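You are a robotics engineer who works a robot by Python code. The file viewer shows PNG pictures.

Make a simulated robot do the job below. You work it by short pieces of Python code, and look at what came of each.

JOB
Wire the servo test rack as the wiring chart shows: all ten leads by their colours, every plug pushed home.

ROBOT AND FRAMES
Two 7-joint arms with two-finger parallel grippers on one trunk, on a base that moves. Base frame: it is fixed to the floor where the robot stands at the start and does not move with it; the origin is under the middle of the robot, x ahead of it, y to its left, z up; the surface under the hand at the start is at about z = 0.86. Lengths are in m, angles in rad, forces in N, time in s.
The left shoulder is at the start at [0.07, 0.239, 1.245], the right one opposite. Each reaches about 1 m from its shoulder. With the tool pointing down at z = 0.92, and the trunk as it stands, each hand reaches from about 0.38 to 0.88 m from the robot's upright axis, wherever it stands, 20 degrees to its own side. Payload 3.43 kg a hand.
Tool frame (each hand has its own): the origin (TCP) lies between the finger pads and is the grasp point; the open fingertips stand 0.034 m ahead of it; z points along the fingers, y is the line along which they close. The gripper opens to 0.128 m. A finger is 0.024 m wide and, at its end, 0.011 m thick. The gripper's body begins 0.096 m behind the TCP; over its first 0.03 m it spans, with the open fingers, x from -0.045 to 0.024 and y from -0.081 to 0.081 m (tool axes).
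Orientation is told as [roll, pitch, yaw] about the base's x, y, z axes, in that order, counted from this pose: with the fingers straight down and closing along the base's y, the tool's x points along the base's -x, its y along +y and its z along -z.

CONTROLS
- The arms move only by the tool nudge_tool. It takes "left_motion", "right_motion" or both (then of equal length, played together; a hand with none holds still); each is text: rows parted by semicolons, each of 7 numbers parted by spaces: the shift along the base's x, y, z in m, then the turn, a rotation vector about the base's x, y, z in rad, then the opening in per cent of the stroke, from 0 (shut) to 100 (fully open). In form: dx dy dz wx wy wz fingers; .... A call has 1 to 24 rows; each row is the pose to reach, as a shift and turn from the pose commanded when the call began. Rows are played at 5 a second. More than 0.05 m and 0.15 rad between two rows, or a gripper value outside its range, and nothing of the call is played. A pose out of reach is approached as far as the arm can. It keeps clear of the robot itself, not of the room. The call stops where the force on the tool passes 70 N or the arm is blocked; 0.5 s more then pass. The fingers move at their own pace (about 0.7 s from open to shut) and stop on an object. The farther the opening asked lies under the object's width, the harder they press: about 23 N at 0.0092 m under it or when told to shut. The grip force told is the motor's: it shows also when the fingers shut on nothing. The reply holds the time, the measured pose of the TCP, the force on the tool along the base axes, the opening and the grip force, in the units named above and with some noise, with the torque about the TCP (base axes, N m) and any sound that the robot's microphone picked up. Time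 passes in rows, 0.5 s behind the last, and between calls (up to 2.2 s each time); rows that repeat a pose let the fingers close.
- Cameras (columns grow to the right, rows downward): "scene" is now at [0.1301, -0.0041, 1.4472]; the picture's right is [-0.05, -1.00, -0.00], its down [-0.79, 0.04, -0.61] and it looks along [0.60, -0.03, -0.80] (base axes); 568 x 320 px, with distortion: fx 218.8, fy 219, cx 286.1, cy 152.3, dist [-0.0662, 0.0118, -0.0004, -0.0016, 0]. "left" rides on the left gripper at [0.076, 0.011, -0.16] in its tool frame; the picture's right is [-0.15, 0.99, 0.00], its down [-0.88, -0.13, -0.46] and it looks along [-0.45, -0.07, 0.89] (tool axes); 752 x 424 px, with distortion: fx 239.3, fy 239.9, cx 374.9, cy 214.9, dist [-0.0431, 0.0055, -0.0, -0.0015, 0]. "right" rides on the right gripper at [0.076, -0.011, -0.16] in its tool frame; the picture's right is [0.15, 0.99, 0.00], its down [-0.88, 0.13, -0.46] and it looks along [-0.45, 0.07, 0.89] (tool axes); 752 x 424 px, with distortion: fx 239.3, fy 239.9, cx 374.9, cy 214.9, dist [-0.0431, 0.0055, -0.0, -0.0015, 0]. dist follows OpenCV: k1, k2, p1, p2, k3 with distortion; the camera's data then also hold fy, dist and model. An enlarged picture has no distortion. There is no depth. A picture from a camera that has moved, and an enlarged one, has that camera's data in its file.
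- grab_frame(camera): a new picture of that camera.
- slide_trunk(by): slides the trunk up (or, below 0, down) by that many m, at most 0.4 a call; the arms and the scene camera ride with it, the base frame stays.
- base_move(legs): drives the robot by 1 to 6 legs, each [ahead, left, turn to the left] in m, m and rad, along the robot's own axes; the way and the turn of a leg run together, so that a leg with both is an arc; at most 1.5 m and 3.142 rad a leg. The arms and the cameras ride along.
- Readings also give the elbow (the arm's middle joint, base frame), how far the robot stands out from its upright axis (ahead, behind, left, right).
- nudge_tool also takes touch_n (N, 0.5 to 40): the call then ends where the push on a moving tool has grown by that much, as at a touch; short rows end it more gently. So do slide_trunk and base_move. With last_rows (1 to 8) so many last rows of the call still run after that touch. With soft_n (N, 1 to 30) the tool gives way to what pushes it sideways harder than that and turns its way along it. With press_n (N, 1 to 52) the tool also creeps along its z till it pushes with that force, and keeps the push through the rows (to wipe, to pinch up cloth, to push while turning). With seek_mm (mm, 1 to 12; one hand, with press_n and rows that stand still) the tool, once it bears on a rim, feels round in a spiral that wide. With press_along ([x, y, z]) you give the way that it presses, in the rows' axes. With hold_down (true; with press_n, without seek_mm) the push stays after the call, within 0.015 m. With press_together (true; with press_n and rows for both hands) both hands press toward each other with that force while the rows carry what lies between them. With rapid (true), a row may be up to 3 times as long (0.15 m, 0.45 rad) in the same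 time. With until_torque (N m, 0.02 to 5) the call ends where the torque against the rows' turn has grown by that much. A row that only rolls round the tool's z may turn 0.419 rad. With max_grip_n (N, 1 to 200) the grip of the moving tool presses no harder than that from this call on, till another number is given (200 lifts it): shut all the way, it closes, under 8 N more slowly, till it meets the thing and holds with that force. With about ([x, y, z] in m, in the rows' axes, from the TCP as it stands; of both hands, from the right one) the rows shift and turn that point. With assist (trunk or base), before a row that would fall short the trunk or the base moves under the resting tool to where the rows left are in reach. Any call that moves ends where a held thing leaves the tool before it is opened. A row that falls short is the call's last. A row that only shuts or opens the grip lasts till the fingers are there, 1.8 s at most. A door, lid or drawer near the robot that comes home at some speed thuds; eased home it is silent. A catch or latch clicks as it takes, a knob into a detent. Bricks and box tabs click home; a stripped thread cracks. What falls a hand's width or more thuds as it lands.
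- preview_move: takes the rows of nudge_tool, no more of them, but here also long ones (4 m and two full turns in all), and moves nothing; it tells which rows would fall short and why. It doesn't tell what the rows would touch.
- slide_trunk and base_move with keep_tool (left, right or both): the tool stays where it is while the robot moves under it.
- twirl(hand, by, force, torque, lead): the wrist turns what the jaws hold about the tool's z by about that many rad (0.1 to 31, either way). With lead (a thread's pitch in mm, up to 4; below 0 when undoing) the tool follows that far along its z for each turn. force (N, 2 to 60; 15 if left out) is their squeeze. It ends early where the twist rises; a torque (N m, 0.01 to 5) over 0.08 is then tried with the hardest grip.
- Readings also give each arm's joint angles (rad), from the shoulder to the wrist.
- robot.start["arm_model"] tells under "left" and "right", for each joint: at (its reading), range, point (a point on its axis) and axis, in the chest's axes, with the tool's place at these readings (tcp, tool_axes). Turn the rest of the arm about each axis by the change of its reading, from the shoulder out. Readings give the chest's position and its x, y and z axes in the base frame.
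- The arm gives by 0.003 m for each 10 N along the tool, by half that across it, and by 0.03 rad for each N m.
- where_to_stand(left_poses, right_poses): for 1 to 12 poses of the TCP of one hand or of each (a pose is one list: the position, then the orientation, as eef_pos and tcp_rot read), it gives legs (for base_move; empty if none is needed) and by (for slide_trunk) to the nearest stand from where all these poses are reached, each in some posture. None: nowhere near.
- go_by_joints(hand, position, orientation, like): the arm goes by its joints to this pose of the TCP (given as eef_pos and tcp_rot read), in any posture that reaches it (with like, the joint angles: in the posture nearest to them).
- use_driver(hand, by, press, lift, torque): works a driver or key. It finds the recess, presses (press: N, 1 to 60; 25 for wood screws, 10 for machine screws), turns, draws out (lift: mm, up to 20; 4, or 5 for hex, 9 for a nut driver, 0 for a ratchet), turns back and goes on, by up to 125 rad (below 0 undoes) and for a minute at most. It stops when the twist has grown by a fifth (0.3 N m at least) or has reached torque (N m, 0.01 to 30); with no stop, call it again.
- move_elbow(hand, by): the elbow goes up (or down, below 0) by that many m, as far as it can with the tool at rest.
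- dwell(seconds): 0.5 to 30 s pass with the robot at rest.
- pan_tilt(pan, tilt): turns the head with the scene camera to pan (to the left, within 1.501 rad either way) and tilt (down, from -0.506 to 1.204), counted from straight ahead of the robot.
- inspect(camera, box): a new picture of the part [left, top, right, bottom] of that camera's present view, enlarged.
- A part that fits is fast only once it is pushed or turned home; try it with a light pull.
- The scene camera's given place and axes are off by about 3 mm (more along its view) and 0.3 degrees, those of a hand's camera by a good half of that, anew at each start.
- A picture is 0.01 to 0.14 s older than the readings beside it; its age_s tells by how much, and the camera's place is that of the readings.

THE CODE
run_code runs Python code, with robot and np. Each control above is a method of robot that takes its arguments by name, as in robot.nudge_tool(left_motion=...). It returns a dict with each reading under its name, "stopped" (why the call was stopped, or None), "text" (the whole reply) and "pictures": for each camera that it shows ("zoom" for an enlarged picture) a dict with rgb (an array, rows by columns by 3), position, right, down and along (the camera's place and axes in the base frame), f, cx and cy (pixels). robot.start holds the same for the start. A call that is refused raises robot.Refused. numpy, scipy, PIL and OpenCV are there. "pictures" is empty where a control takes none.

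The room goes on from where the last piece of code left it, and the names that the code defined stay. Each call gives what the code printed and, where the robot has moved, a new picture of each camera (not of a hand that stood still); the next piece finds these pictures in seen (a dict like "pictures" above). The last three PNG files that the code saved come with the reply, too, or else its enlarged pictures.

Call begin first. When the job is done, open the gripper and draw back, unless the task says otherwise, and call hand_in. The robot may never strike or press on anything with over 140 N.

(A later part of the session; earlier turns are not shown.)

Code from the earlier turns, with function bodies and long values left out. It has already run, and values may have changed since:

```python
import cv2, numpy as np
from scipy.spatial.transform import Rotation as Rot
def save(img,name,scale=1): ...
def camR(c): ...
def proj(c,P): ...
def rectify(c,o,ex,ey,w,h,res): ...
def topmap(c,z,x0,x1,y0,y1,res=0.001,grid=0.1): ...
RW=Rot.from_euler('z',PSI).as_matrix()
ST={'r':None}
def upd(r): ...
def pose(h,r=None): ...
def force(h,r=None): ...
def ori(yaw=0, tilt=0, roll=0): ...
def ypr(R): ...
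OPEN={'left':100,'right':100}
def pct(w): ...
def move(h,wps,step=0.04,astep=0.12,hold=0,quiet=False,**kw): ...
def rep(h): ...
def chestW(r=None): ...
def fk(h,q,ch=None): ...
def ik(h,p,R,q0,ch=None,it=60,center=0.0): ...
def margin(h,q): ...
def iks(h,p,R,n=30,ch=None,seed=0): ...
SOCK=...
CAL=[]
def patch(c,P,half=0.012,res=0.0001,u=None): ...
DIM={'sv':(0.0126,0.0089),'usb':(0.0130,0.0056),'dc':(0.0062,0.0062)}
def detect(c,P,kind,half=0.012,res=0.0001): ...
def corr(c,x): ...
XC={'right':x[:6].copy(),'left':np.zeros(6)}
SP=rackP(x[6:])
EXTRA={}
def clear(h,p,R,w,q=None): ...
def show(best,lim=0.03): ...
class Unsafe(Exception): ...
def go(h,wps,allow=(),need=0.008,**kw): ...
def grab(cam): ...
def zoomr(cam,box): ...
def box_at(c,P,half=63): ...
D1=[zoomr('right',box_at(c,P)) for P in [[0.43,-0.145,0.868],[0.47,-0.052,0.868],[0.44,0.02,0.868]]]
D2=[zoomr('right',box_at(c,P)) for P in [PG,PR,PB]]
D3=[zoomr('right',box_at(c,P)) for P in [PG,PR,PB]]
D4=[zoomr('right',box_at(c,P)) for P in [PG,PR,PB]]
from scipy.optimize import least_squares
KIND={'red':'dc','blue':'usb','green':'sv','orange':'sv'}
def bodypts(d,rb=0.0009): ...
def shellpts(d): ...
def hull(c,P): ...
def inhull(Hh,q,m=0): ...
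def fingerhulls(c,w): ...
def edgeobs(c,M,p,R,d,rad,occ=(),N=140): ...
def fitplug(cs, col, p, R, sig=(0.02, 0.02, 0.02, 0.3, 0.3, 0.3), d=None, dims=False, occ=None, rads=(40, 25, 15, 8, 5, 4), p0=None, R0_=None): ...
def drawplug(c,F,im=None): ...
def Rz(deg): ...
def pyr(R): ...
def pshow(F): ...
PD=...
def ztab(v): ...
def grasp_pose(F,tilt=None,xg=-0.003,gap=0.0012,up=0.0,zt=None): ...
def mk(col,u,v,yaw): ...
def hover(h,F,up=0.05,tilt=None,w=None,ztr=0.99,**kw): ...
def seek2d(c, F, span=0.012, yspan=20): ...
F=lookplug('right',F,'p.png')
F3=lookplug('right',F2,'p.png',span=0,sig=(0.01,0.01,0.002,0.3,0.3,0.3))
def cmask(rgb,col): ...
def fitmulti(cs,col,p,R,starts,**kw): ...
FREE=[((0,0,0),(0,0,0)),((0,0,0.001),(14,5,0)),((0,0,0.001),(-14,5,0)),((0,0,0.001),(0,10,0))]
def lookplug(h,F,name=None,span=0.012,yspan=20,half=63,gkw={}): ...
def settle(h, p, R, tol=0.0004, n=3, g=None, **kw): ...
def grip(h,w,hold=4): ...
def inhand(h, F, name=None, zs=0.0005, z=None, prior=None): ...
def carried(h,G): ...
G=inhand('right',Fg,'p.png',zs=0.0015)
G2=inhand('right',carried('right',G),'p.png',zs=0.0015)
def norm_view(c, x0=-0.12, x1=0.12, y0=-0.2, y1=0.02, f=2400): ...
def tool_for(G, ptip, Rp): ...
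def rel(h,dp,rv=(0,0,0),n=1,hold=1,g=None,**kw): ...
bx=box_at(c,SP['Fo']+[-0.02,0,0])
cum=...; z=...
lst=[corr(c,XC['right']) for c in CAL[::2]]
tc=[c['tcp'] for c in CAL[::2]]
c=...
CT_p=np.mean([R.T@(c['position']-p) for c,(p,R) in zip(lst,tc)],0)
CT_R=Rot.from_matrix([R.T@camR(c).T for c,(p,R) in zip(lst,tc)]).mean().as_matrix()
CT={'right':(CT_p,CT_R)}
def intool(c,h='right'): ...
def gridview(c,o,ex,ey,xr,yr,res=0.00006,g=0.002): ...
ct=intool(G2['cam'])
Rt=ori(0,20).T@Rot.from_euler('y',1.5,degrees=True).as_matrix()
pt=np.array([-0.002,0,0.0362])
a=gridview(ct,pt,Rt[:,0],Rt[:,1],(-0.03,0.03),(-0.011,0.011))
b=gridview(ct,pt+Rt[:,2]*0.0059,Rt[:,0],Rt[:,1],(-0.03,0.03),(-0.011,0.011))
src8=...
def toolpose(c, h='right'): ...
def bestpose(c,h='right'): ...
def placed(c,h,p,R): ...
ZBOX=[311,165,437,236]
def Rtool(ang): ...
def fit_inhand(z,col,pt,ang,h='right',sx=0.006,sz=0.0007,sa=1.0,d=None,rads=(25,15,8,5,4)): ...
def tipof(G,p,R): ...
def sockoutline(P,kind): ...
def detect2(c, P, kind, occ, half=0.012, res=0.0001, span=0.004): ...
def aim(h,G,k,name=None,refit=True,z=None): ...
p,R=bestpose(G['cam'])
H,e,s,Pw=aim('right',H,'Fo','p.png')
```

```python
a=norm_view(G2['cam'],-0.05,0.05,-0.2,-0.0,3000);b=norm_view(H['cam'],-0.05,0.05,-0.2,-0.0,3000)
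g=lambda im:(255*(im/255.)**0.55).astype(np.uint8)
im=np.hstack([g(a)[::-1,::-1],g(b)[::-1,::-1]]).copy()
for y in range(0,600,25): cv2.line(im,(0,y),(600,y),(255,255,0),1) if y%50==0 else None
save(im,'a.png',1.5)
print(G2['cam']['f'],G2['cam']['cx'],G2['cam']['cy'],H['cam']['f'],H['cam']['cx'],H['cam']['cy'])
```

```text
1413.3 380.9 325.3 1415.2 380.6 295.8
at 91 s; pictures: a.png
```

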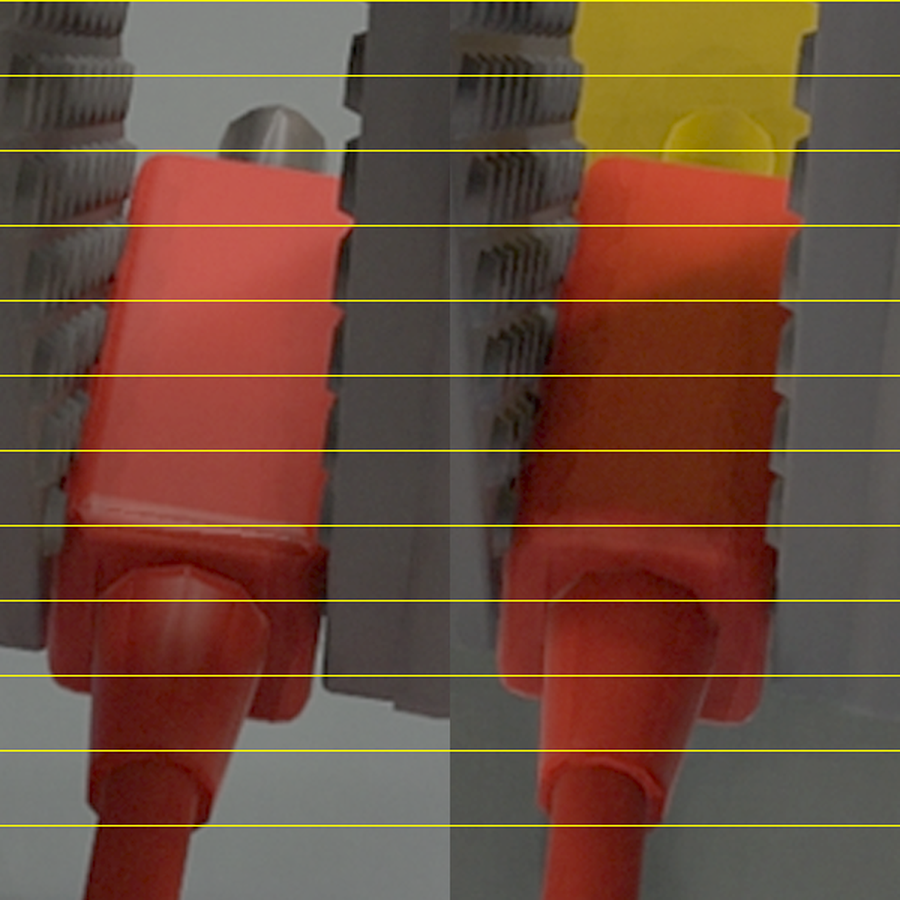

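```python
src9='''
def steer(h,G,k,gap,tol=0.0005,n=5,name=None,rot=True):
    for i in range(n+1):
        G,e,s,Pw=aim(h,G,k,name,refit=False)
        if s<0.3: print('socket not seen well'); return e,s
        rv=Rot.from_matrix(Pw['R'].T).as_rotvec() if rot else np.zeros(3)
        if np.linalg.norm(rv)<0.011: rv=np.zeros(3)
        d=e-[gap,0,0]
        if i==n or (np.abs(d[1:]).max()<tol and abs(d[0])<0.0015 and not rv.any()): return e,s
        if abs(d[0])<0.001: d[0]=0
        d[1:]*=np.where(np.abs(d[1:])>0.003,1,0.9)
        p,R=pose(h); arm=tipof(G,p,R)-p
        d=d+arm-Rot.from_rotvec(rv).as_matrix()@arm
        if np.linalg.norm(d)>0.04 or np.linalg.norm(rv)>0.3: raise Unsafe('big step %s %s'%(d,rv))
        rel(h,d,rv,n=max(1,int(np.ceil(max(np.linalg.norm(d)/0.006,np.linalg.norm(rv)/0.05)))),hold=1)
'''
open('lib9.py','w').write(src9); exec(src9)
H=fit_inhand(G2['cam'],'red',[-0.002,0,0.0362],23.2); H['pt']=H['pt']-H['Rt'][:,0]*0.0002
steer('right',H,'Fo',0.004,name='p.png')
```

```text
in hand mm [-2.4  0.  36.4] ang 23.2 shift [0.4 0. ] nf/nr 40 10 rms 0.35
Fo gap 13.1  dv 0.2  dz 1.6 mm score 0.78 sock-model [-1.6  1.9] plug ypr [-0.1 -1.8  0.1] F [ 0.2  0.4 -0.2]
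Fo gap 4.9  dv -0.3  dz 0.5 mm score 0.48 sock-model [-1.6  1.5] plug ypr [ 0.4 -0.   0. ] F [0.5 0.3 0.6]
at 92 s; pictures: scene, right, p.png
```

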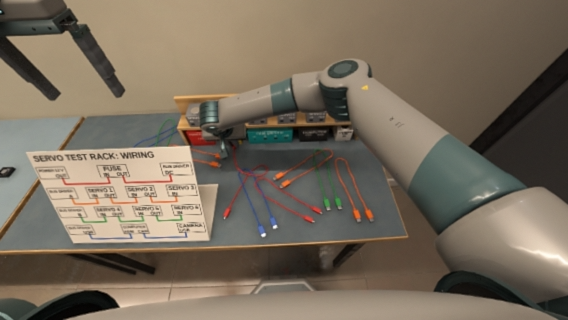

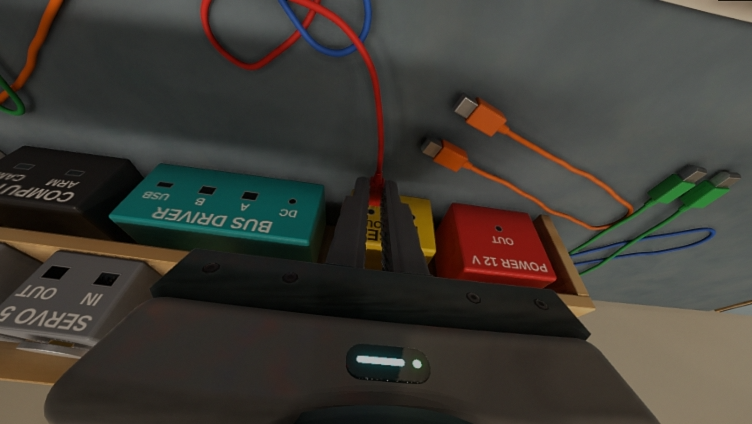

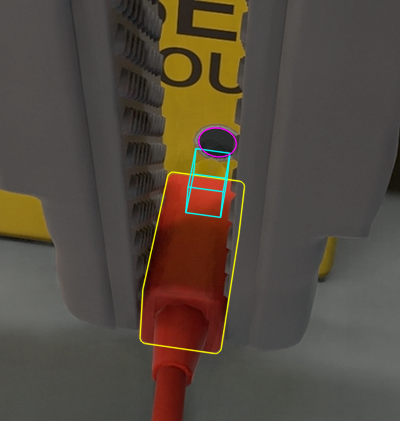

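```python
def sounds(r): return [l for l in r['text'].split('\n') if 'sound' in l.lower() or 'click' in l.lower()]
def creep(h,G,k,step=0.0015,n=10,fmax=8):
    for i in range(n):
        r=rel(h,[step,0,0],hold=2); p,R=pose(h); f=force(h)
        print('%2d gap %.1f'%(i,(SP[k][0]-tipof(G,p,R)[0])*1000),'F',f.round(1),'T',(RW.T@np.array(r[h+'_wrist_torque'])).round(2),sounds(r))
        if -f[0]>fmax or np.abs(f[1:]).max()>12: break
    return r
r=creep('right',H,'Fo')
print(r['text'])
_=aim('right',H,'Fo','p.png',refit=False)
```

```text
0 gap 2.6 F [-0.1  0.2  0.8] T [ 0.01 -0.01 -0.01] []
 1 gap 0.9 F [-1.1 -0.1 -0.8] T [0.   0.   0.01] []
 2 gap 0.3 F [0.8 0.3 0. ] T [0.   0.02 0.02] []
 3 gap -0.4 F [-0.7  1.1 -0.2] T [-0.01  0.02  0.05] []
 4 gap -1.3 F [-1.7  1.5 -1.3] T [0.   0.11 0.  ] []
 5 gap -3.7 F [-3.2 -0.6 -0.7] T [-0.01  0.12  0.  ] []
 6 gap -4.1 F [-4.9 -0.7 -2.2] T [-0.02  0.15 -0.01] []
 7 gap -4.7 F [-5.  -0.6 -1.5] T [-0.    0.22 -0.02] []
 8 gap -4.1 F [-7.2  0.3 -2.4] T [-0.02  0.28  0.01] []
 9 gap -4.6 F [-9.  -0.4 -1.5] T [-0.01  0.34 -0.05] []
t: 99.0
left_eef_pos: [0.6843, 0.2899, 1.3013]
left_tcp_rot: [-0.001, -0.003, -0.341]
left_wrist_force: [0.1, 0.1, 0.0]
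left_mean force: [-0.38, 0.16, -0.1]
left_wrist_torque: [0.0, 0.04, -0.03]
left_gripper_width: 0.1282
left_grasp_force: 0.1
left_joint angles: [1.984, 1.117, -1.504, 1.972, 1.916, -1.892, 0.908]
left_elbow: [0.5504, 0.5785, 1.4215]
right_eef_pos: [0.7679, 0.0338, 0.9213]
right_tcp_rot: [0.0, -0.395, -0.333]
right_wrist_force: [-8.6, 2.6, -1.5]
right_mean force: [-7.47, 2.02, -2.28]
right_wrist_torque: [0.1, 0.32, -0.05]
right_gripper_width: 0.011
right_grasp_force: 23.1
right_joint angles: [1.419, -0.152, -1.913, 1.241, 1.103, -1.192, 1.578]
right_elbow: [0.5048, -0.2037, 1.2581]
right joints allow a turn about the tool's z of: [2.094, -4.712]
trunk travel left (down, up): [-0.815, 0.125]
robot x, y, heading: [0.0999, 0.091, -0.334]
stands out: [0.678, 0.299, 0.688, 0.305]
chest position: [0.1006, 0.0925, 1.3316]
chest axes: [[0.9445, -0.3285, -0.0031], [0.3285, 0.9445, -0.0022], [0.0037, 0.0011, 1.0]]
head pan, tilt: [-0.045, 0.916]
Fo gap -5.0  dv 4.3  dz 2.4 mm score 0.03 sock-model [2.6 3.6] plug ypr [ 0.5 -0.7 -0.1] F [-9.  -0.4 -1.5]
at 99 s; pictures: scene, right, p.png
```

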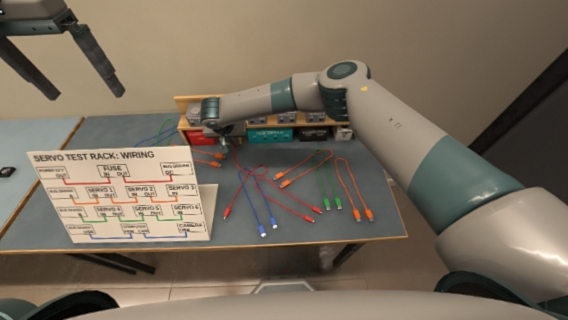

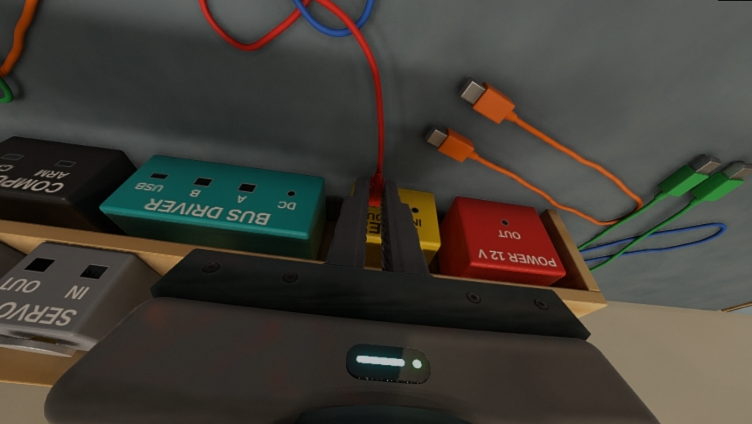

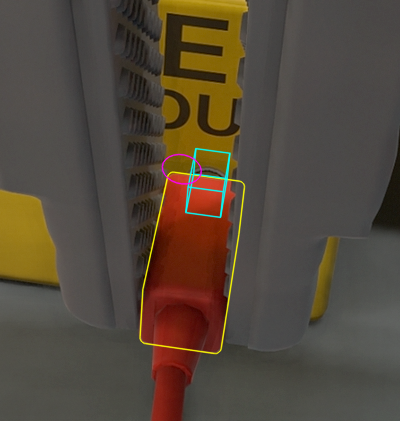

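```python
r=creep('right',H,'Fo',fmax=19)
z=zoomr('right',ZBOX); save(norm_view(z,-0.1,0.1,-0.2,0.03,2400)[::-1,::-1],'p.png')
_=fit_inhand(z,'red',H['pt'],H['ang'])
```

```text
0 gap -6.8 F [-11.   -2.7   0.8] T [-0.02  0.33 -0.03] []
 1 gap -9.0 F [-8.  -0.6  0. ] T [0.   0.23 0.  ] []
 2 gap -9.4 F [-8.3 -1.4  1. ] T [-0.05  0.23 -0.05] []
 3 gap -9.6 F [-12.3  -2.6   1.4] T [-0.07  0.31 -0.07] []
 4 gap -9.5 F [-15.   -1.6   2. ] T [-0.05  0.35 -0.07] []
 5 gap -9.5 F [-17.2  -2.   -1. ] T [-0.07  0.39 -0.07] []
 6 gap -9.5 F [-21.2  -2.7  -1.1] T [-0.05  0.52 -0.07] []
in hand mm [-1.9  0.  36.3] ang 23.4 shift [-0.3 -0.1] nf/nr 40 11 rms 0.44
at 104 s; pictures: scene, right, p.png
```

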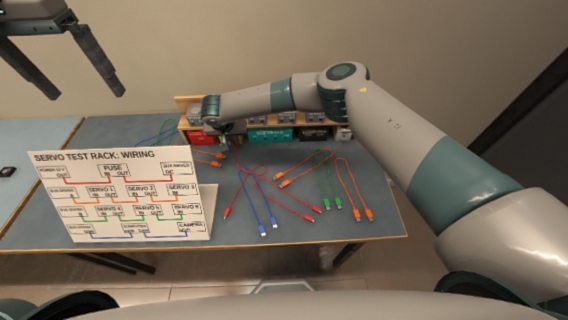

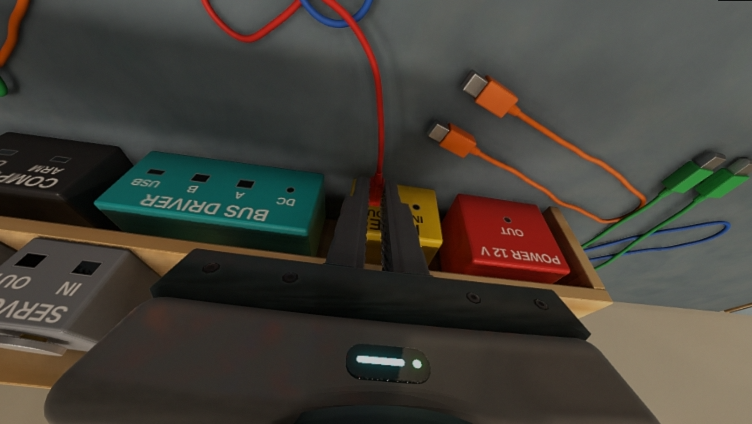

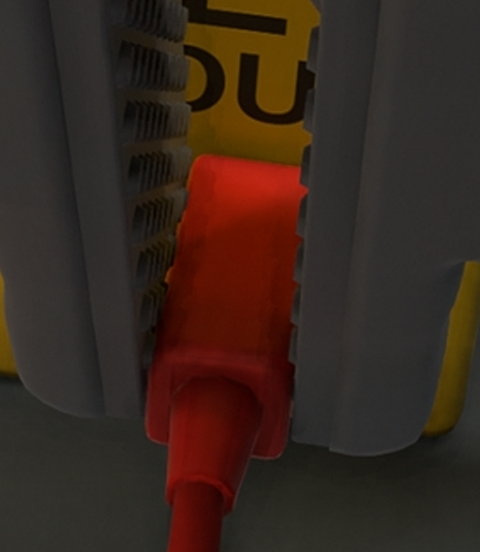

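```python
src10='''
def mforce(h):
    r=ST['r']; return RW.T@np.array(r.get(h+'_mean force',r[h+'_wrist_force']))
def creep(h,G,k,step=0.0015,n=10,fmax=8,pr=True):
    log=[]
    for i in range(n):
        r=rel(h,[step,0,0],hold=2); p,R=pose(h); f=force(h); gap=(SP[k][0]-tipof(G,p,R)[0])*1000
        log.append('%.1f:%.0f,%.0f,%.0f'%(gap,*f)+(str(sounds(r)) if sounds(r) else ''))
        if -f[0]*np.sign(step)>fmax or np.abs(f[1:]).max()>12 or r['stopped']: break
    if pr: print('gap:F ',' | '.join(log))
    return gap,f
def relax(h,target=(0,0,0),tol=1.5,n=8):
    for i in range(n):
        f=(force(h)+mforce(h))/2-np.asarray(target) if i else force(h)-np.asarray(target)
        if np.abs(f).max()<tol: break
        d=np.clip(f*0.0004,-0.004,0.004); d[np.abs(f)<tol*0.7]=0
        rel(h,d,hold=3)
    return force(h)
def release(h,G,up=0.07):
    move(h,[(None,None,pct(G['d'][1]+0.007))],hold=4,quiet=True)
    p,R=pose(h); rel(h,-R[:,2]*0.03,n=4,hold=0); rel(h,-R[:,2]*(up-0.03),n=2,hold=1); rep(h)
'''
open('lib10.py','w').write(src10); exec(src10)
def gapnow(h,G,k): p,R=pose(h); return (SP[k][0]-tipof(G,p,R)[0])*1000
print(relax('right'),gapnow('right',H,'Fo'))
creep('right',H,'Fo',step=-0.001,n=5,fmax=2.5)
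creep('right',H,'Fo',step=0.002,n=12,fmax=14)
print(relax('right'),gapnow('right',H,'Fo'))
release('right',H)
c=grab('right'); z=zoomr('right',box_at(c,SP['Fo']+[-0.015,0,0])); save(z['rgb'][::-1,::-1],'p.png')
```

```text
[0.14207397 0.79360884 0.9       ] -9.774453675254978
gap:F  -9.8:5,3,-2
gap:F  -9.7:0,0,-1 | -9.8:-5,-0,-1 | -9.8:-9,-3,-1 | -11.8:-13,-3,-0 | -11.7:-18,-3,0
[-0.70580326  0.4917741   1.        ] -10.57479194082822
right t=120 p [0.691  0.2883 0.9815] ypr [ 0.1 23.3 -0.1] F [ 0.4 -0.2  0.8] w 0.019 g 0.1 elb [ 0.55 -0.03  1.3 ] q [ 1.52 -0.12 -1.87  1.41  1.14 -1.29  1.67]
at 120 s; pictures: scene, right, p.png
```

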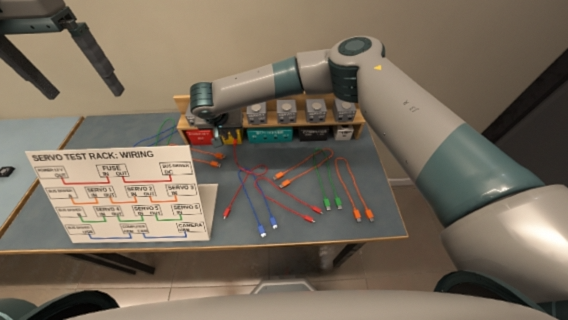

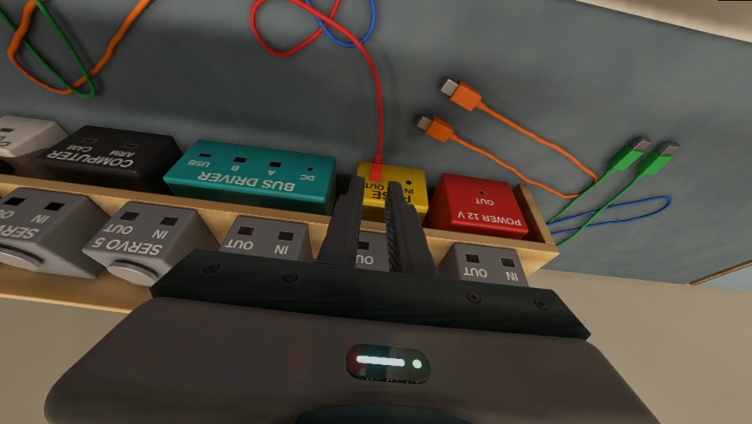

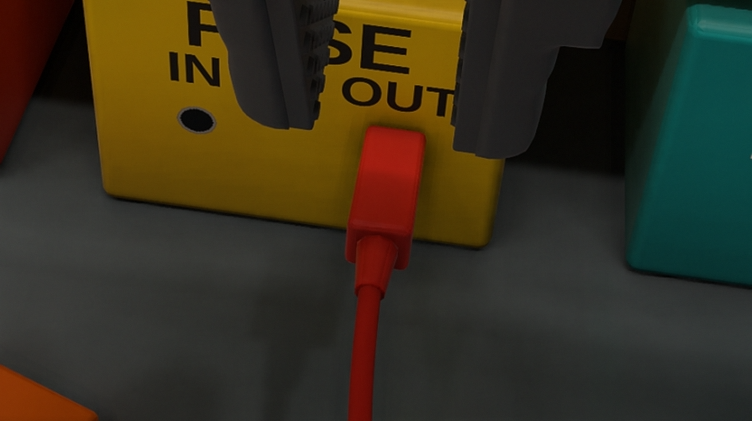

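```python
def plugbox(k): P=SP[k]; EXTRA['plug'+k]=([P[0]-0.036,P[1]-0.008,P[2]-0.0065],[P[0],P[1]+0.008,P[2]+0.0065])
plugbox('Fo')
def survey(h,u0=0.33,u1=0.80,v0=-0.28,v1=0.5,name='top.png',res=0.0008,z=0.866):
    c=grab(h); save(topmap(c,z,u0,u1,v0,v1,res,0.05),name); return c
go('right',[([0.66,0.25,1.03],ori(0,15),100)]+[([0.60,0.22,1.06],ori(45,5)),([0.55,0.25,1.06],ori(90,0))],hold=1,allow=('plug',))
c=survey('right',v0=-0.1,v1=0.45,res=0.0006)
```

```text
clearance {}
right t=123 p [0.5504 0.2513 1.0637] ypr [90.1  0.1  0.3] F [-0.1 -0.   0.9] w 0.128 g 0.1 elb [ 0.56 -0.08  1.35] q [ 1.63  0.   -1.71  1.71  1.61 -1.42  0.14]
at 123 s; pictures: scene, right, top.png
```

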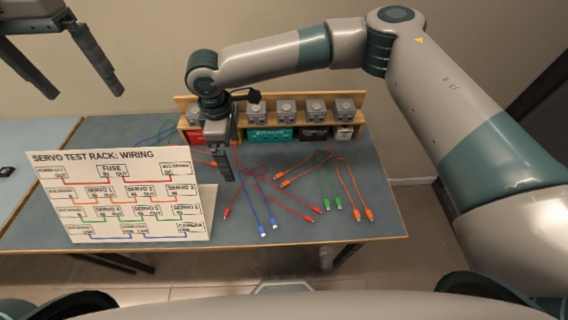

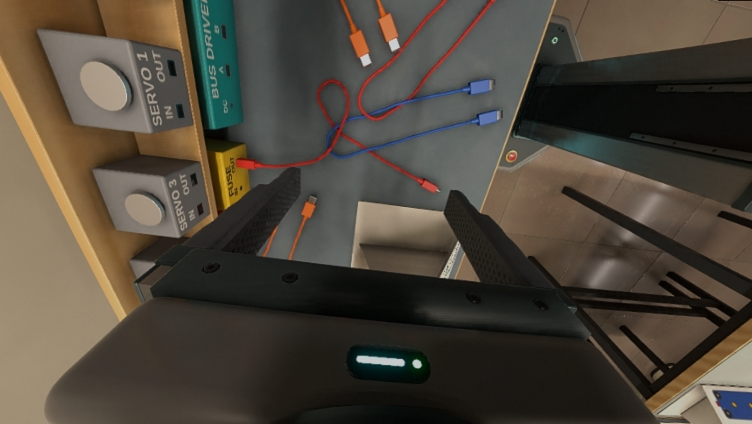

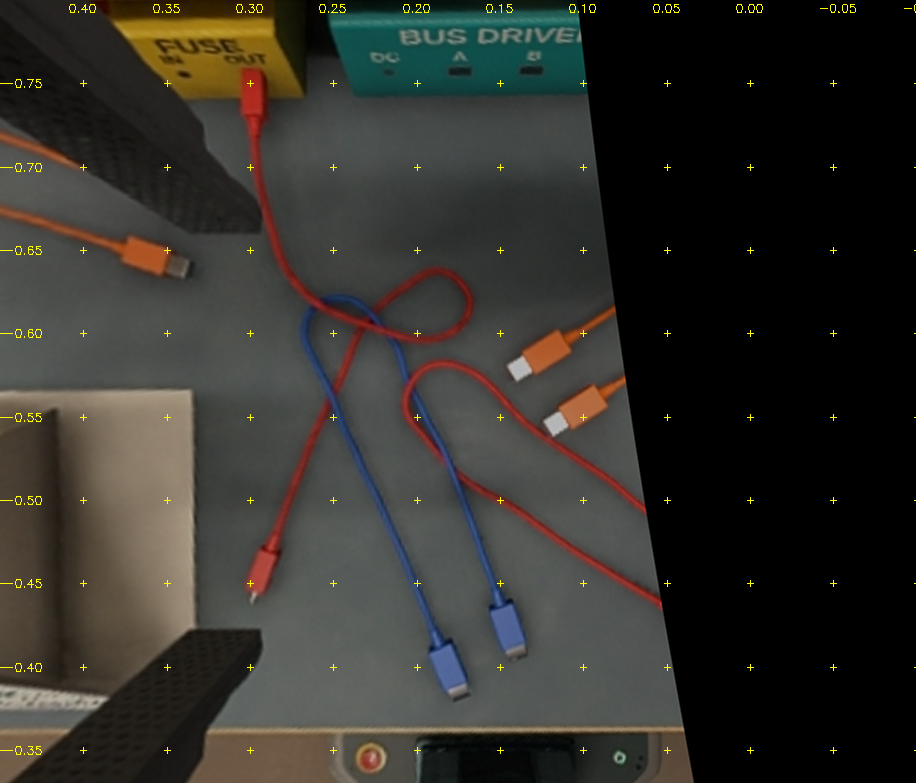

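```python
F=seek2d(c,mk('red',0.456,0.293,163)); print(F['p'],pyr(F['R']),F['score'])
for tilt in (20,25,30):
  for up in (0,0.03,0.06):
    p,R=grasp_pose(F,tilt,up=up); q,e=ik('right',p,R,[1.46,0.06,-1.88,1.72,1.77,-1.21,-1.47]); print(tilt,up,q.round(2),end=' '); show(clear('right',p,R,0.022,q))
```

```text
[0.45869232 0.29303766 0.865635  ] [159.  -0.   0.] 0.808830201625824
20 0 [ 1.37 -0.05 -1.91  1.54  1.72 -1.11 -1.24] clearance {'finger/table': -1, 'body/chart': 16, 'finger/chart': 19, 'wrist/chart': 28, 'forearm/chart': 30}
20 0.03 [ 1.41 -0.05 -1.88  1.58  1.75 -1.13 -1.22] clearance {'body/chart': 12, 'finger/table': 29, 'wrist/chart': 29}
20 0.06 [ 1.46 -0.04 -1.85  1.61  1.78 -1.15 -1.2 ] clearance {'body/chart': 5}
25 0 [ 1.33 -0.03 -1.88  1.48  1.8  -1.13 -1.35] clearance {'finger/table': -1, 'finger/chart': 20, 'body/chart': 26}
25 0.03 [ 1.38 -0.02 -1.85  1.53  1.82 -1.15 -1.32] clearance {'body/chart': 17, 'finger/table': 29}
25 0.06 [ 1.42 -0.02 -1.82  1.56  1.85 -1.17 -1.29] clearance {'body/chart': 16}
30 0 [ 1.3  -0.02 -1.85  1.43  1.88 -1.15 -1.45] clearance {'finger/table': -1, 'finger/chart': 20}
30 0.03 [ 1.35 -0.01 -1.83  1.47  1.9  -1.17 -1.41] clearance {'body/chart': 26, 'finger/table': 29}
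30 0.06 [ 1.39  0.   -1.8   1.51  1.93 -1.19 -1.38] clearance {'body/chart': 20}
at 123 s; pictures: none, as the robot has not moved
```

```python
src11='''
ZT=0.860
_zoom0=zoomr
def zoomp(h,box):
    z=zoomr(h,box); p,R=bestpose(z,h); c=placed(z,h,p,R); return c
def lookplug(h,F,name=None,span=0.012,yspan=20,half=63,gkw={},flat=False):
    p,R=pose(h); c=dict(CAM0[h]); c=placed(c,h,p,R)
    z=zoomp(h,box_at(c,F['p'],half)); G=seek2d(z,F,span,yspan) if span else F
    occ=[fingerhulls(z,ST['r'][h+'_gripper_width'])]
    G2=fitplug([z],F['col'],G['p'],G['R'] if not flat else Rz(pyr(G['R'])[0]),d=F['d'],sig=(0.01,0.01,0.0004,0.01,0.01,0.3),occ=occ,rads=(15,10,6,4))
    if not flat and (G2['inl']<0.85*G2['n'] or G2['inl']<70):
        G3=fitmulti([z],F['col'],G['p'],G['R'],FREE,d=F['d'],sig=(0.01,0.01,0.0015,0.5,0.3,0.3),occ=occ,rads=(20,15,10,6,4))
        if G3['inl']>G2['inl']+10: G2=G3
    G2['cam']=z; pshow(G2)
    if name:
        im=drawplug(z,G2); p,R=grasp_pose(G2,**gkw); w=F['d'][1]+0.010
        for s in (1,-1):
            P=np.array([[-0.012,s*w/2,0.0345],[0.012,s*w/2,0.0345],[0.012,s*(w/2+0.011),0.0345],[-0.012,s*(w/2+0.011),0.0345]])@R.T+p
            cv2.polylines(im,[np.round(proj(z,P)).astype(np.int32)],True,(255,0,255),1,cv2.LINE_AA)
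        save(im[::-1,::-1][:,126:626],name)
    return G2
def relto(h,pc,Rc,p,R,step=0.008,hold=1,g=None,**kw):
    d=p-pc; rv=Rot.from_matrix(R@Rc.T).as_rotvec()
    return rel(h,d,rv,n=max(1,int(np.ceil(max(np.linalg.norm(d)/step,np.linalg.norm(rv)/0.08)))),hold=hold,g=g,**kw)
def take(h,F,name='g.png',extra=0.009,**gkw):
    # from the hover pose at which F was measured: down to 14 mm, look again, down, shut
    p,R=grasp_pose(F,**gkw); w=F['d'][1]+extra
    b=clear(h,p,R,w); b.update({k:min(v,b[k]) for k,v in clear(h,p+[0,0,0.014],R,w).items()})
    bad={k:d for k,d in b.items() if d<(0.0005 if k[0]=='finger' and k[1].startswith('plug') else 0.006) and k!=('finger','table')}
    if bad: raise Unsafe(str(bad))
    relto(h,*F['cam']['tcp'],p+[0,0,0.014],R,step=0.012,g=pct(w))
    F2=lookplug(h,F,span=0,gkw=gkw)
    if np.linalg.norm(F2['p']-F['p'])>0.004 or F2['inl']<40: raise Unsafe('second look disagrees')
    F2['R']=Rot.from_matrix([F2['R'],F['R']]).mean().as_matrix()
    p,R=grasp_pose(F2,**gkw); relto(h,*F2['cam']['tcp'],p,R,step=0.004,hold=2,touch_n=5)
    f0=force(h); move(h,[(None,None,0)],hold=4,quiet=True); r=ST['r']
    z=zoomr(h,ZBOX); pb,Rb=bestpose(z,h); Fp=F2['p'].copy(); up=pyr(F2['R'])[1]
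    if abs(up)<1 and abs(pyr(F2['R'])[2])<2: Fp[2]=ztab(Fp[1])+F['d'][2]/2
    print('F at table',f0.round(1),'width',r[h+'_gripper_width'],'grip',r[h+'_grasp_force'],'tip off aim mm',((pb-p)*1000).round(1))
    G=fit_inhand(z,F['col'],Rb.T@(Fp-pb),ypr(Rb)[1]-up,h,sz=0.0005,sa=0.5)
    if name: save(drawplug(intool(z,h),dict(G,p=G['pt'],R=G['Rt']))[::-1,::-1][:,176:576],name)
    return G
'''
open('lib11.py','w').write(src11); exec(src11)
CAM0={'right':{k:v for k,v in c.items()}}
p,R=grasp_pose(F,22,up=0.045)
go('right',[([0.56,0.22,1.02],ori(125,10),pct(0.024)),(p+[0.04,-0.04,0.02],R),(p,R)],hold=1,allow=('table',))
F=lookplug('right',F,'p.png',gkw=dict(tilt=22))
H=take('right',F,tilt=22)
```

```text
clearance {'body/chart': 13}
right t=127 p [0.4721 0.2849 0.9409] ypr [159.2  22.1  -0.1] F [ 0.6  0.7 -0.4] w 0.024 g 0.1 elb [ 0.54 -0.08  1.22] q [ 1.32 -0.   -1.72  1.6   1.67 -1.28 -1.2 ]
red p [0.4566 0.2944 0.8657] yaw/up/roll [159.4   0.   -0.4] n 125 inl 110 rms 0.71
red p [0.4561 0.2944 0.8658] yaw/up/roll [159.3   0.1  -0.7] n 125 inl 119 rms 0.53
F at table [ 0.1 -0.2  0.9] width 0.0111 grip 23.3 tip off aim mm [-0.6  0.6 -1.1]
in hand mm [-3.6  0.  34.4] ang 21.6 shift [0.9 0. ] nf/nr 40 9 rms 0.56
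at 131 s; pictures: scene, right, p.png, g.png
```

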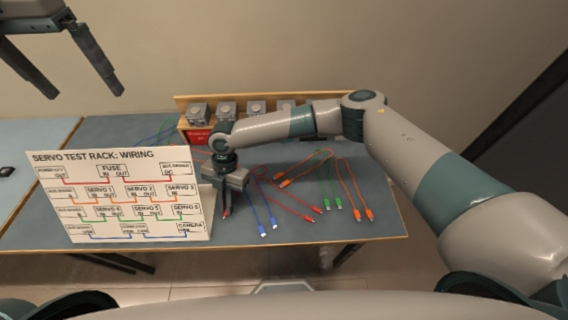

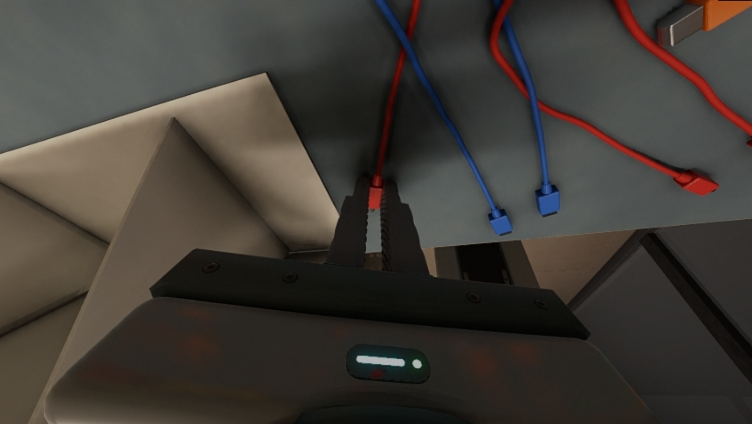

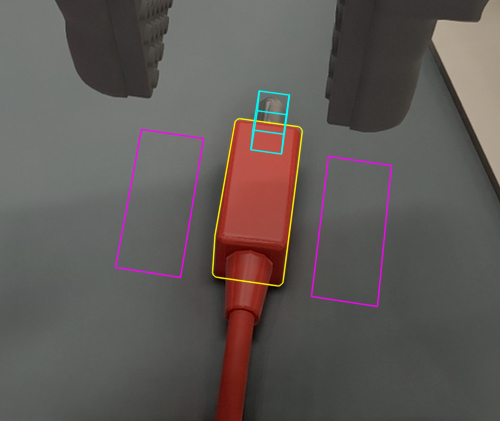

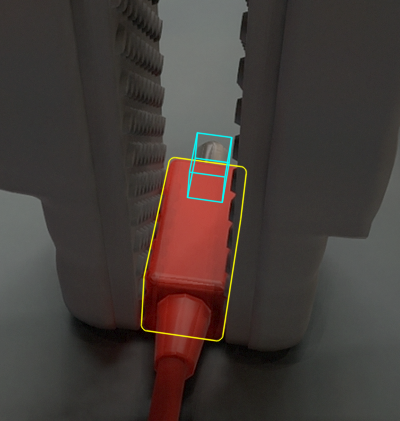

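```python
src12='''
def tool_for(G,ptip,Rp):
    R=Rp@G['Rt'].T; pc=np.asarray(ptip)-Rp[:,0]*(G['d'][0]/2+G['d'][3]); return pc-R@G['pt'],R
def plugwp(G,u,v,z,yaw):
    R=Rz(yaw)@G['Rt'].T; return np.array([u,v,z])-R@G['pt'],R
def present(h,G,k,wps=(),gap=0.014,name='p.png'):
    p,R=tool_for(G,SP[k]+[-gap,0,0.0],np.eye(3))
    go(h,[plugwp(G,*w) for w in wps]+[(p+[-0.012,0,0.012],R),(p,R)],step=0.02,astep=0.1,hold=1,allow=('table','plug'))
    z=zoomr(h,ZBOX); G2=fit_inhand(z,G['col'],G['pt'],G['ang'],h,sx=0.002,sz=0.0003,sa=0.5,rads=(15,8,5,4))
    return steer(h,G,k,0.005,name=name)
def plugin(h,G,k,fhome=18):
    depth=G['d'][3]*1000
    gap,f=creep(h,G,k,step=0.002,n=8,fmax=7)
    if gap>-2.2: print('NOT ENTERED'); return False
    gap,f=creep(h,G,k,step=0.002,n=14,fmax=fhome)
    if gap>-depth+1.6: print('NOT HOME'); return False
    relax(h); g1,f1=creep(h,G,k,step=-0.001,n=6,fmax=2.5)
    if g1>-depth+2.0 or f1[0]<2: print('PULL TEST?'); return False
    creep(h,G,k,step=0.0025,n=10,fmax=12); print('relaxed',relax(h).round(1)); return True
def finish(h,G,k,name='f.png'):
    release(h,G); plugbox(k); p,R=pose(h); c=placed(CAM0[h],h,p,R)
    z=zoomp(h,box_at(c,SP[k]+[-0.015,0,0])); d=G['d']
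    F=fitplug([z],G['col'],SP[k]+[-d[0]/2,0,0],np.eye(3),d=d,sig=(0.01,0.01,0.0005,0.05,0.05,0.05),rads=(20,10,6,4)); pshow(F)
    save(z['rgb'][::-1,::-1][:,126:626],name)
def plugbox(k): P=SP[k]; EXTRA['plug'+k]=([P[0]-0.036,P[1]-0.008,P[2]-0.0065],[P[0],P[1]+0.008,P[2]+0.0065])
'''
open('lib12.py','w').write(src12); exec(src12)
present('right',H,'DC',[(0.462,0.29,0.885,159),(0.49,0.265,0.905,150),(0.54,0.245,0.92,115),(0.60,0.23,0.92,75),(0.65,0.22,0.915,35),(0.68,0.215,0.91,0)])
```

```text
clearance {'finger/table': 9, 'body/chart': 17}
right t=139 p [0.6974 0.2155 0.9188] ypr [ 0.3 21.8 -0.2] F [-0.4  0.6 -0.3] w 0.0111 g 23.9 elb [ 0.53 -0.12  1.17] q [ 1.19  0.07 -1.57  1.5   0.81 -1.47  1.47]
in hand mm [-3.4  0.  34.3] ang 21.6 shift [-0.2 -0. ] nf/nr 40 10 rms 0.24
DC gap 11.2  dv -1.3  dz 1.5 mm score 0.62 sock-model [-0.7  2. ] plug ypr [ 0.3  0.2 -0. ] F [-0.4  0.6 -0.3]
DC gap 6.7  dv 0.8  dz -0.6 mm score 0.71 sock-model [-1.1  1.1] plug ypr [ 0.3  0.2 -0. ] F [-0.3  0.9  0.1]
DC gap 4.2  dv 1.0  dz 0.0 mm score 0.65 sock-model [0.1 1.8] plug ypr [ 0.3  0.2 -0.2] F [-0.3  0.2  0.4]
DC gap 4.0  dv -0.0  dz 0.0 mm score 0.46 sock-model [0.  0.8] plug ypr [ 0.3  0.2 -0.1] F [ 0.3 -0.2  0. ]
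at 141 s; pictures: scene, right, p.png
```

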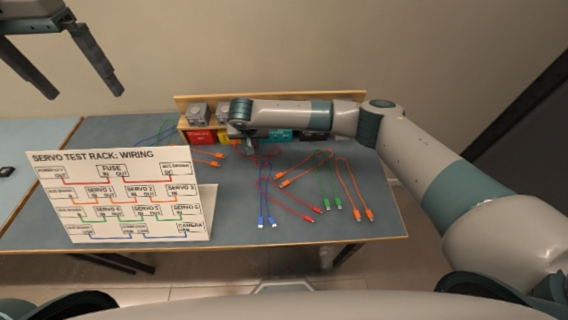

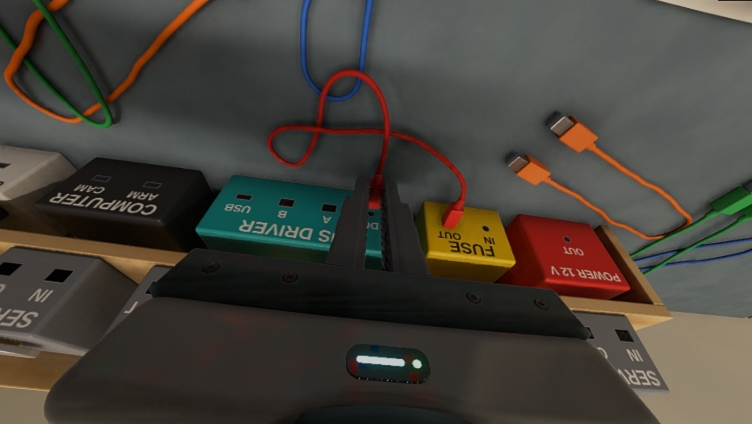

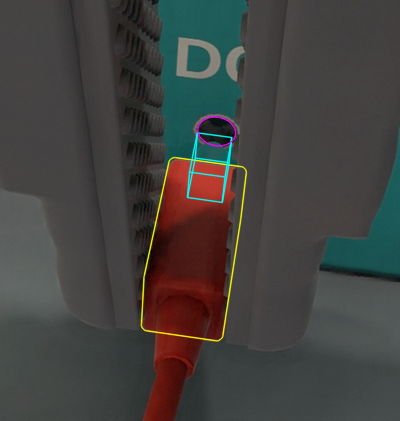

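```python
ok=plugin('right',H,'DC')
if ok: finish('right',H,'DC')
```

```text
gap:F  2.9:-0,-1,0 | 0.9:-0,-0,0 | -1.5:-2,-1,-1 | -2.1:-3,1,-0 | -3.4:-5,0,1 | -3.8:-6,-1,0 | -4.8:-8,-1,1
gap:F  -7.8:-8,-2,3 | -8.5:-11,-0,2 | -8.5:-17,-3,4 | -8.6:-21,-5,3
gap:F  -8.6:3,2,0
gap:F  -8.5:-3,2,1 | -8.6:-7,-0,2 | -8.6:-14,-2,2
relaxed [-0.5 -0.3  0.6]
right t=161 p [0.69   0.2157 0.985 ] ypr [ 0.5 21.8 -0.2] F [-0.5  0.6 -1. ] w 0.019 g 0.0 elb [ 0.54 -0.12  1.21] q [ 1.27  0.08 -1.51  1.59  0.89 -1.58  1.49]
red p [0.7337 0.2137 0.8878] yaw/up/roll [ 0.   0.9 -1. ] n 125 inl 125 rms 0.39
at 161 s; pictures: scene, right, f.png
```

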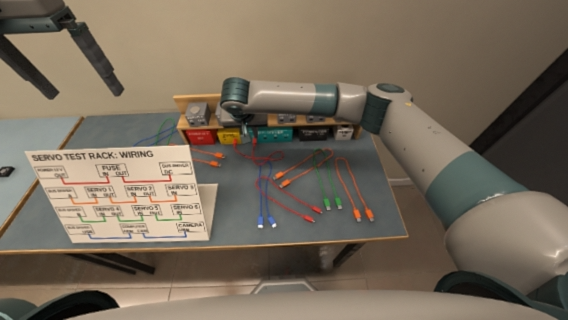

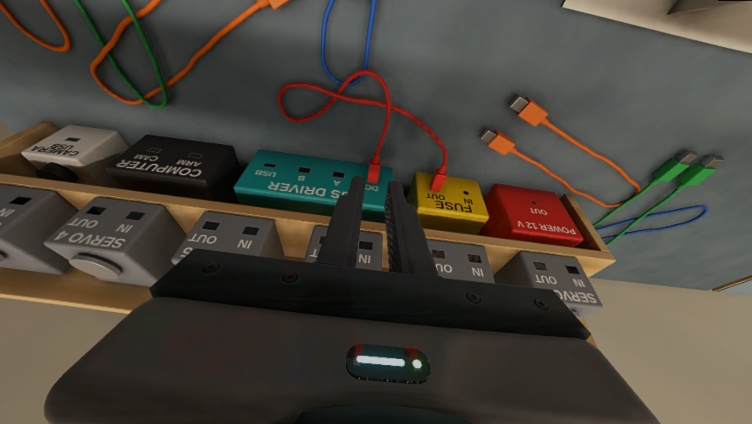

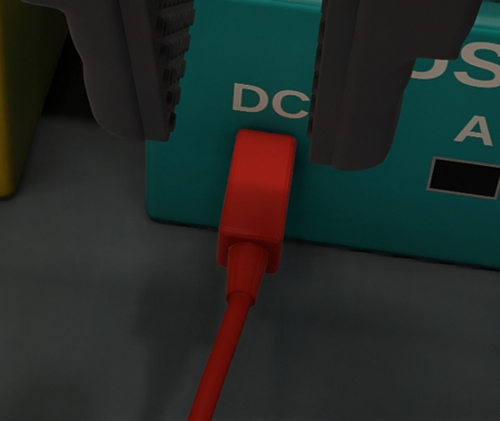

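```python
go('right',[([0.65,0.18,1.06],ori(0,10),100),([0.58,0.16,1.12],ori(45,0)),([0.55,0.20,1.12],ori(90,0))],hold=1,allow=('plug',))
c=survey('right',v0=-0.28,v1=0.45,res=0.0007)
```

```text
clearance {}
right t=165 p [0.5523 0.1984 1.1203] ypr [89.9  0.1  0.5] F [ 0.5 -0.5  0.1] w 0.1282 g 0.1 elb [ 0.56 -0.14  1.32] q [ 1.52  0.13 -1.45  1.83  1.56 -1.69  0.14]
at 165 s; pictures: scene, right, top.png
```

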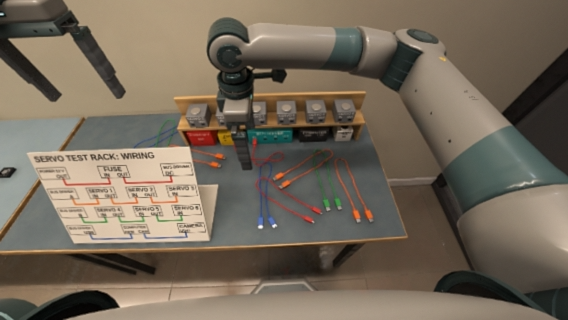

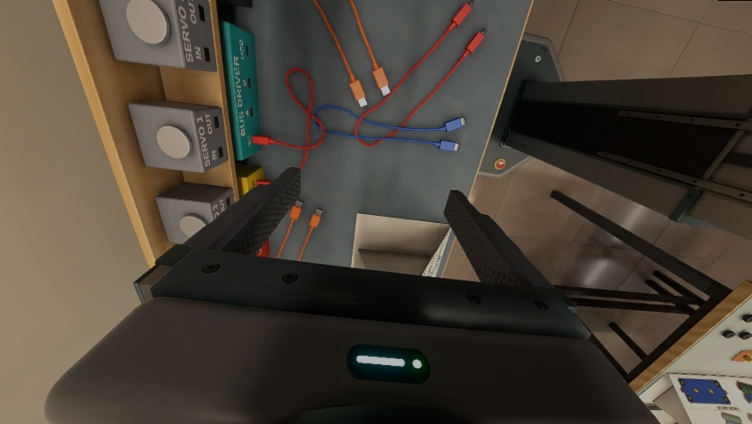

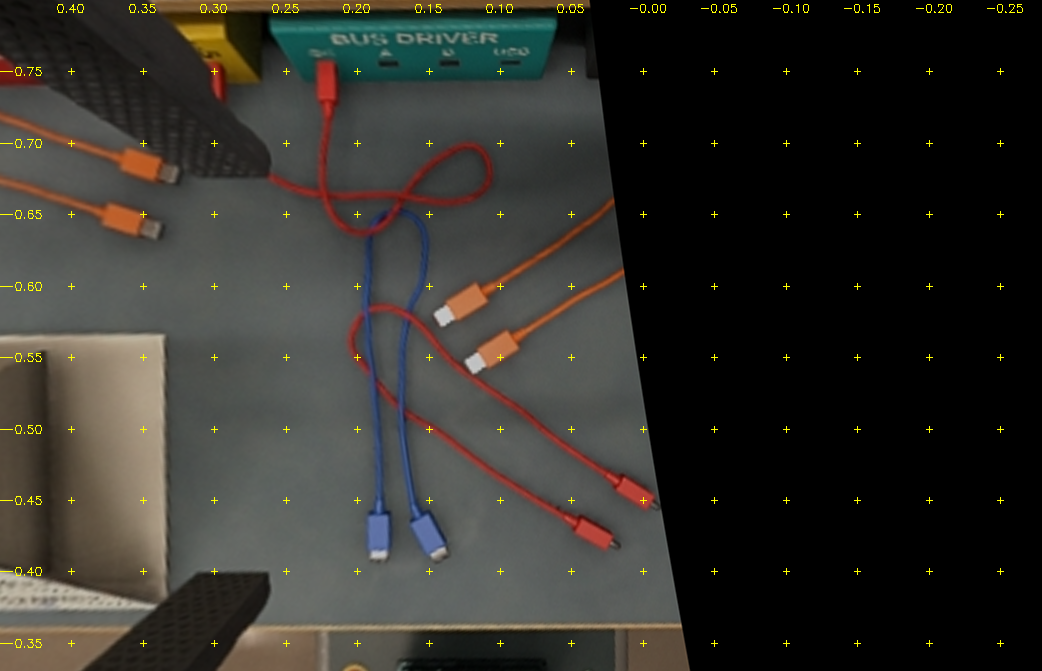

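```python
c1=c
go('right',[([0.55,0.05,1.12],ori(45,0)),([0.60,0.12,1.0],ori(0,35))],hold=1,allow=('plug',))
c2=grab('right')
for zz in (0.863,0.875): 
    a=topmap(c1,zz,0.6,0.76,0.07,0.32,0.0005,0); b=topmap(c2,zz,0.6,0.76,0.07,0.32,0.0005,0)
    save((a*0.5+b*0.5).astype(np.uint8),'t%d.png'%(zz*1000))
F=mk('orange',0.647,0.358,-105)
p,R=grasp_pose(F)
for q in iks('right',p,R): print(q.round(2),round(margin('right',q),2),fk('right',q)[2][3].round(2),end=' '); show(clear('right',p,R,0.025,q))
```

```text
clearance {}
right t=169 p [0.6001 0.1219 0.9992] ypr [-0.2 34.8 -0.2] F [0.2 0.2 0.1] w 0.1282 g 0.0 elb [ 0.53 -0.21  1.2 ] q [ 1.23  0.29 -1.65  2.14  0.61 -1.77  1.8 ]
at 169 s; pictures: scene, right, t863.png, t875.png
```

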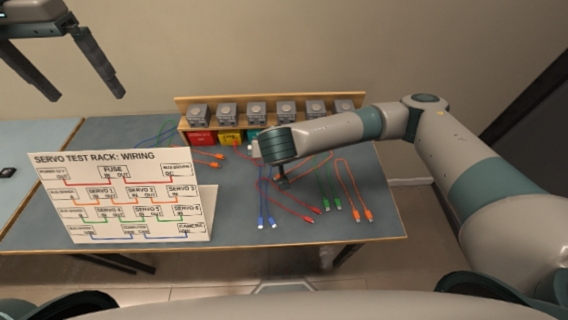

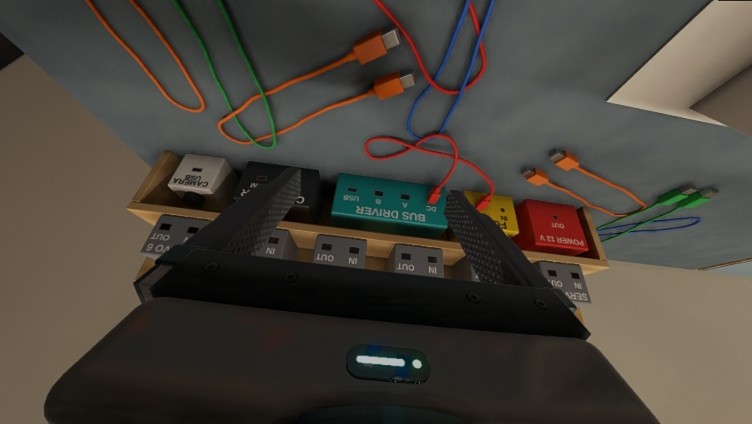

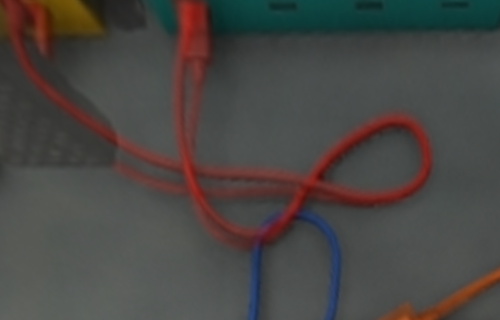

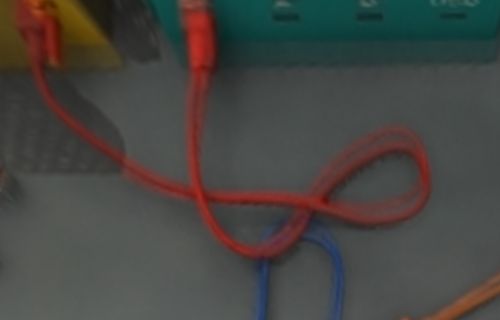

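```python
go('right',[([0.58,0.0,1.10],ori(0,15)),([0.58,-0.2,1.2],ori(0,0))],hold=1,allow=('plug',))
r=upd(robot.base_move(legs=[[0.02,0.17,0]])); print(r['robot x, y, heading'],r['stopped']); print(chestW()[0])
F=mk('orange',0.647,0.358,-105)
for nm,(p,R) in {'O3':grasp_pose(F),'A':tool_for(H,SP['A'],np.eye(3)),'P':tool_for(H,SP['P']+[-0.02,0,0],np.eye(3)),'2i':tool_for(H,SP['2i']+[-0.02,0,0],np.eye(3))}.items():
    for q in iks('right',p,R):
        if fk('right',q)[2][3][2]>1.15: print(nm,q.round(2),round(margin('right',q),2),fk('right',q)[2][3].round(2),end=' '); show(clear('right',p,R,0.025,q))
```

```text
clearance {}
right t=172 p [ 0.5755 -0.2011  1.2016] ypr [-0.1 -0.1  0.3] F [-0.3  0.1 -0.1] w 0.1282 g 0.0 elb [ 0.39 -0.47  1.35] q [ 1.53  1.02 -1.25  2.06  1.69 -1.83  1.05]
[0.1722, 0.2499, -0.337] None
[0.08518642 0.29473869 1.3459    ]
O3 [ 1.33 -0.15 -1.87  1.09 -1.67  1.58 -0.01] 0.25 [0.56 0.15 1.24] clearance {'finger/table': 1, 'body/rack': 11}
A [ 1.29  0.54 -1.76  1.82 -2.29  1.25 -1.68] 0.58 [ 0.52 -0.13  1.23] clearance {'finger/plugDC': 9, 'finger/rack': 13, 'finger/table': 22, 'body/rack': 29}
A [ 1.04  0.54 -1.42  1.82  0.75 -1.44  1.28] 0.57 [ 0.49 -0.14  1.16] clearance {'finger/plugDC': 9, 'finger/rack': 13, 'finger/table': 22, 'body/rack': 29}
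P [ 1.12  0.   -1.55  1.46  0.74 -1.51  1.49] 0.4 [0.54 0.09 1.16] clearance {'forearm/chart': 6, 'cam/chart': 15, 'wrist/chart': 18, 'finger/table': 20}
P [ 1.35 -0.03 -1.87  1.46 -2.16  1.28 -1.46] 0.37 [0.57 0.11 1.25] clearance {'cam/chart': 15, 'wrist/chart': 18, 'forearm/chart': 18, 'finger/table': 20}
2i [ 1.53 -0.03 -1.84  1.55 -2.    1.33 -1.44] 0.37 [0.58 0.1  1.32] clearance {'cam/chart': -4, 'bracket/chart': 30}
2i [ 1.22 -0.01 -1.45  1.55  0.84 -1.65  1.49] 0.35 [0.56 0.09 1.2 ] clearance {'cam/chart': -4, 'bracket/chart': 30}
at 174 s; pictures: scene, right, left
```

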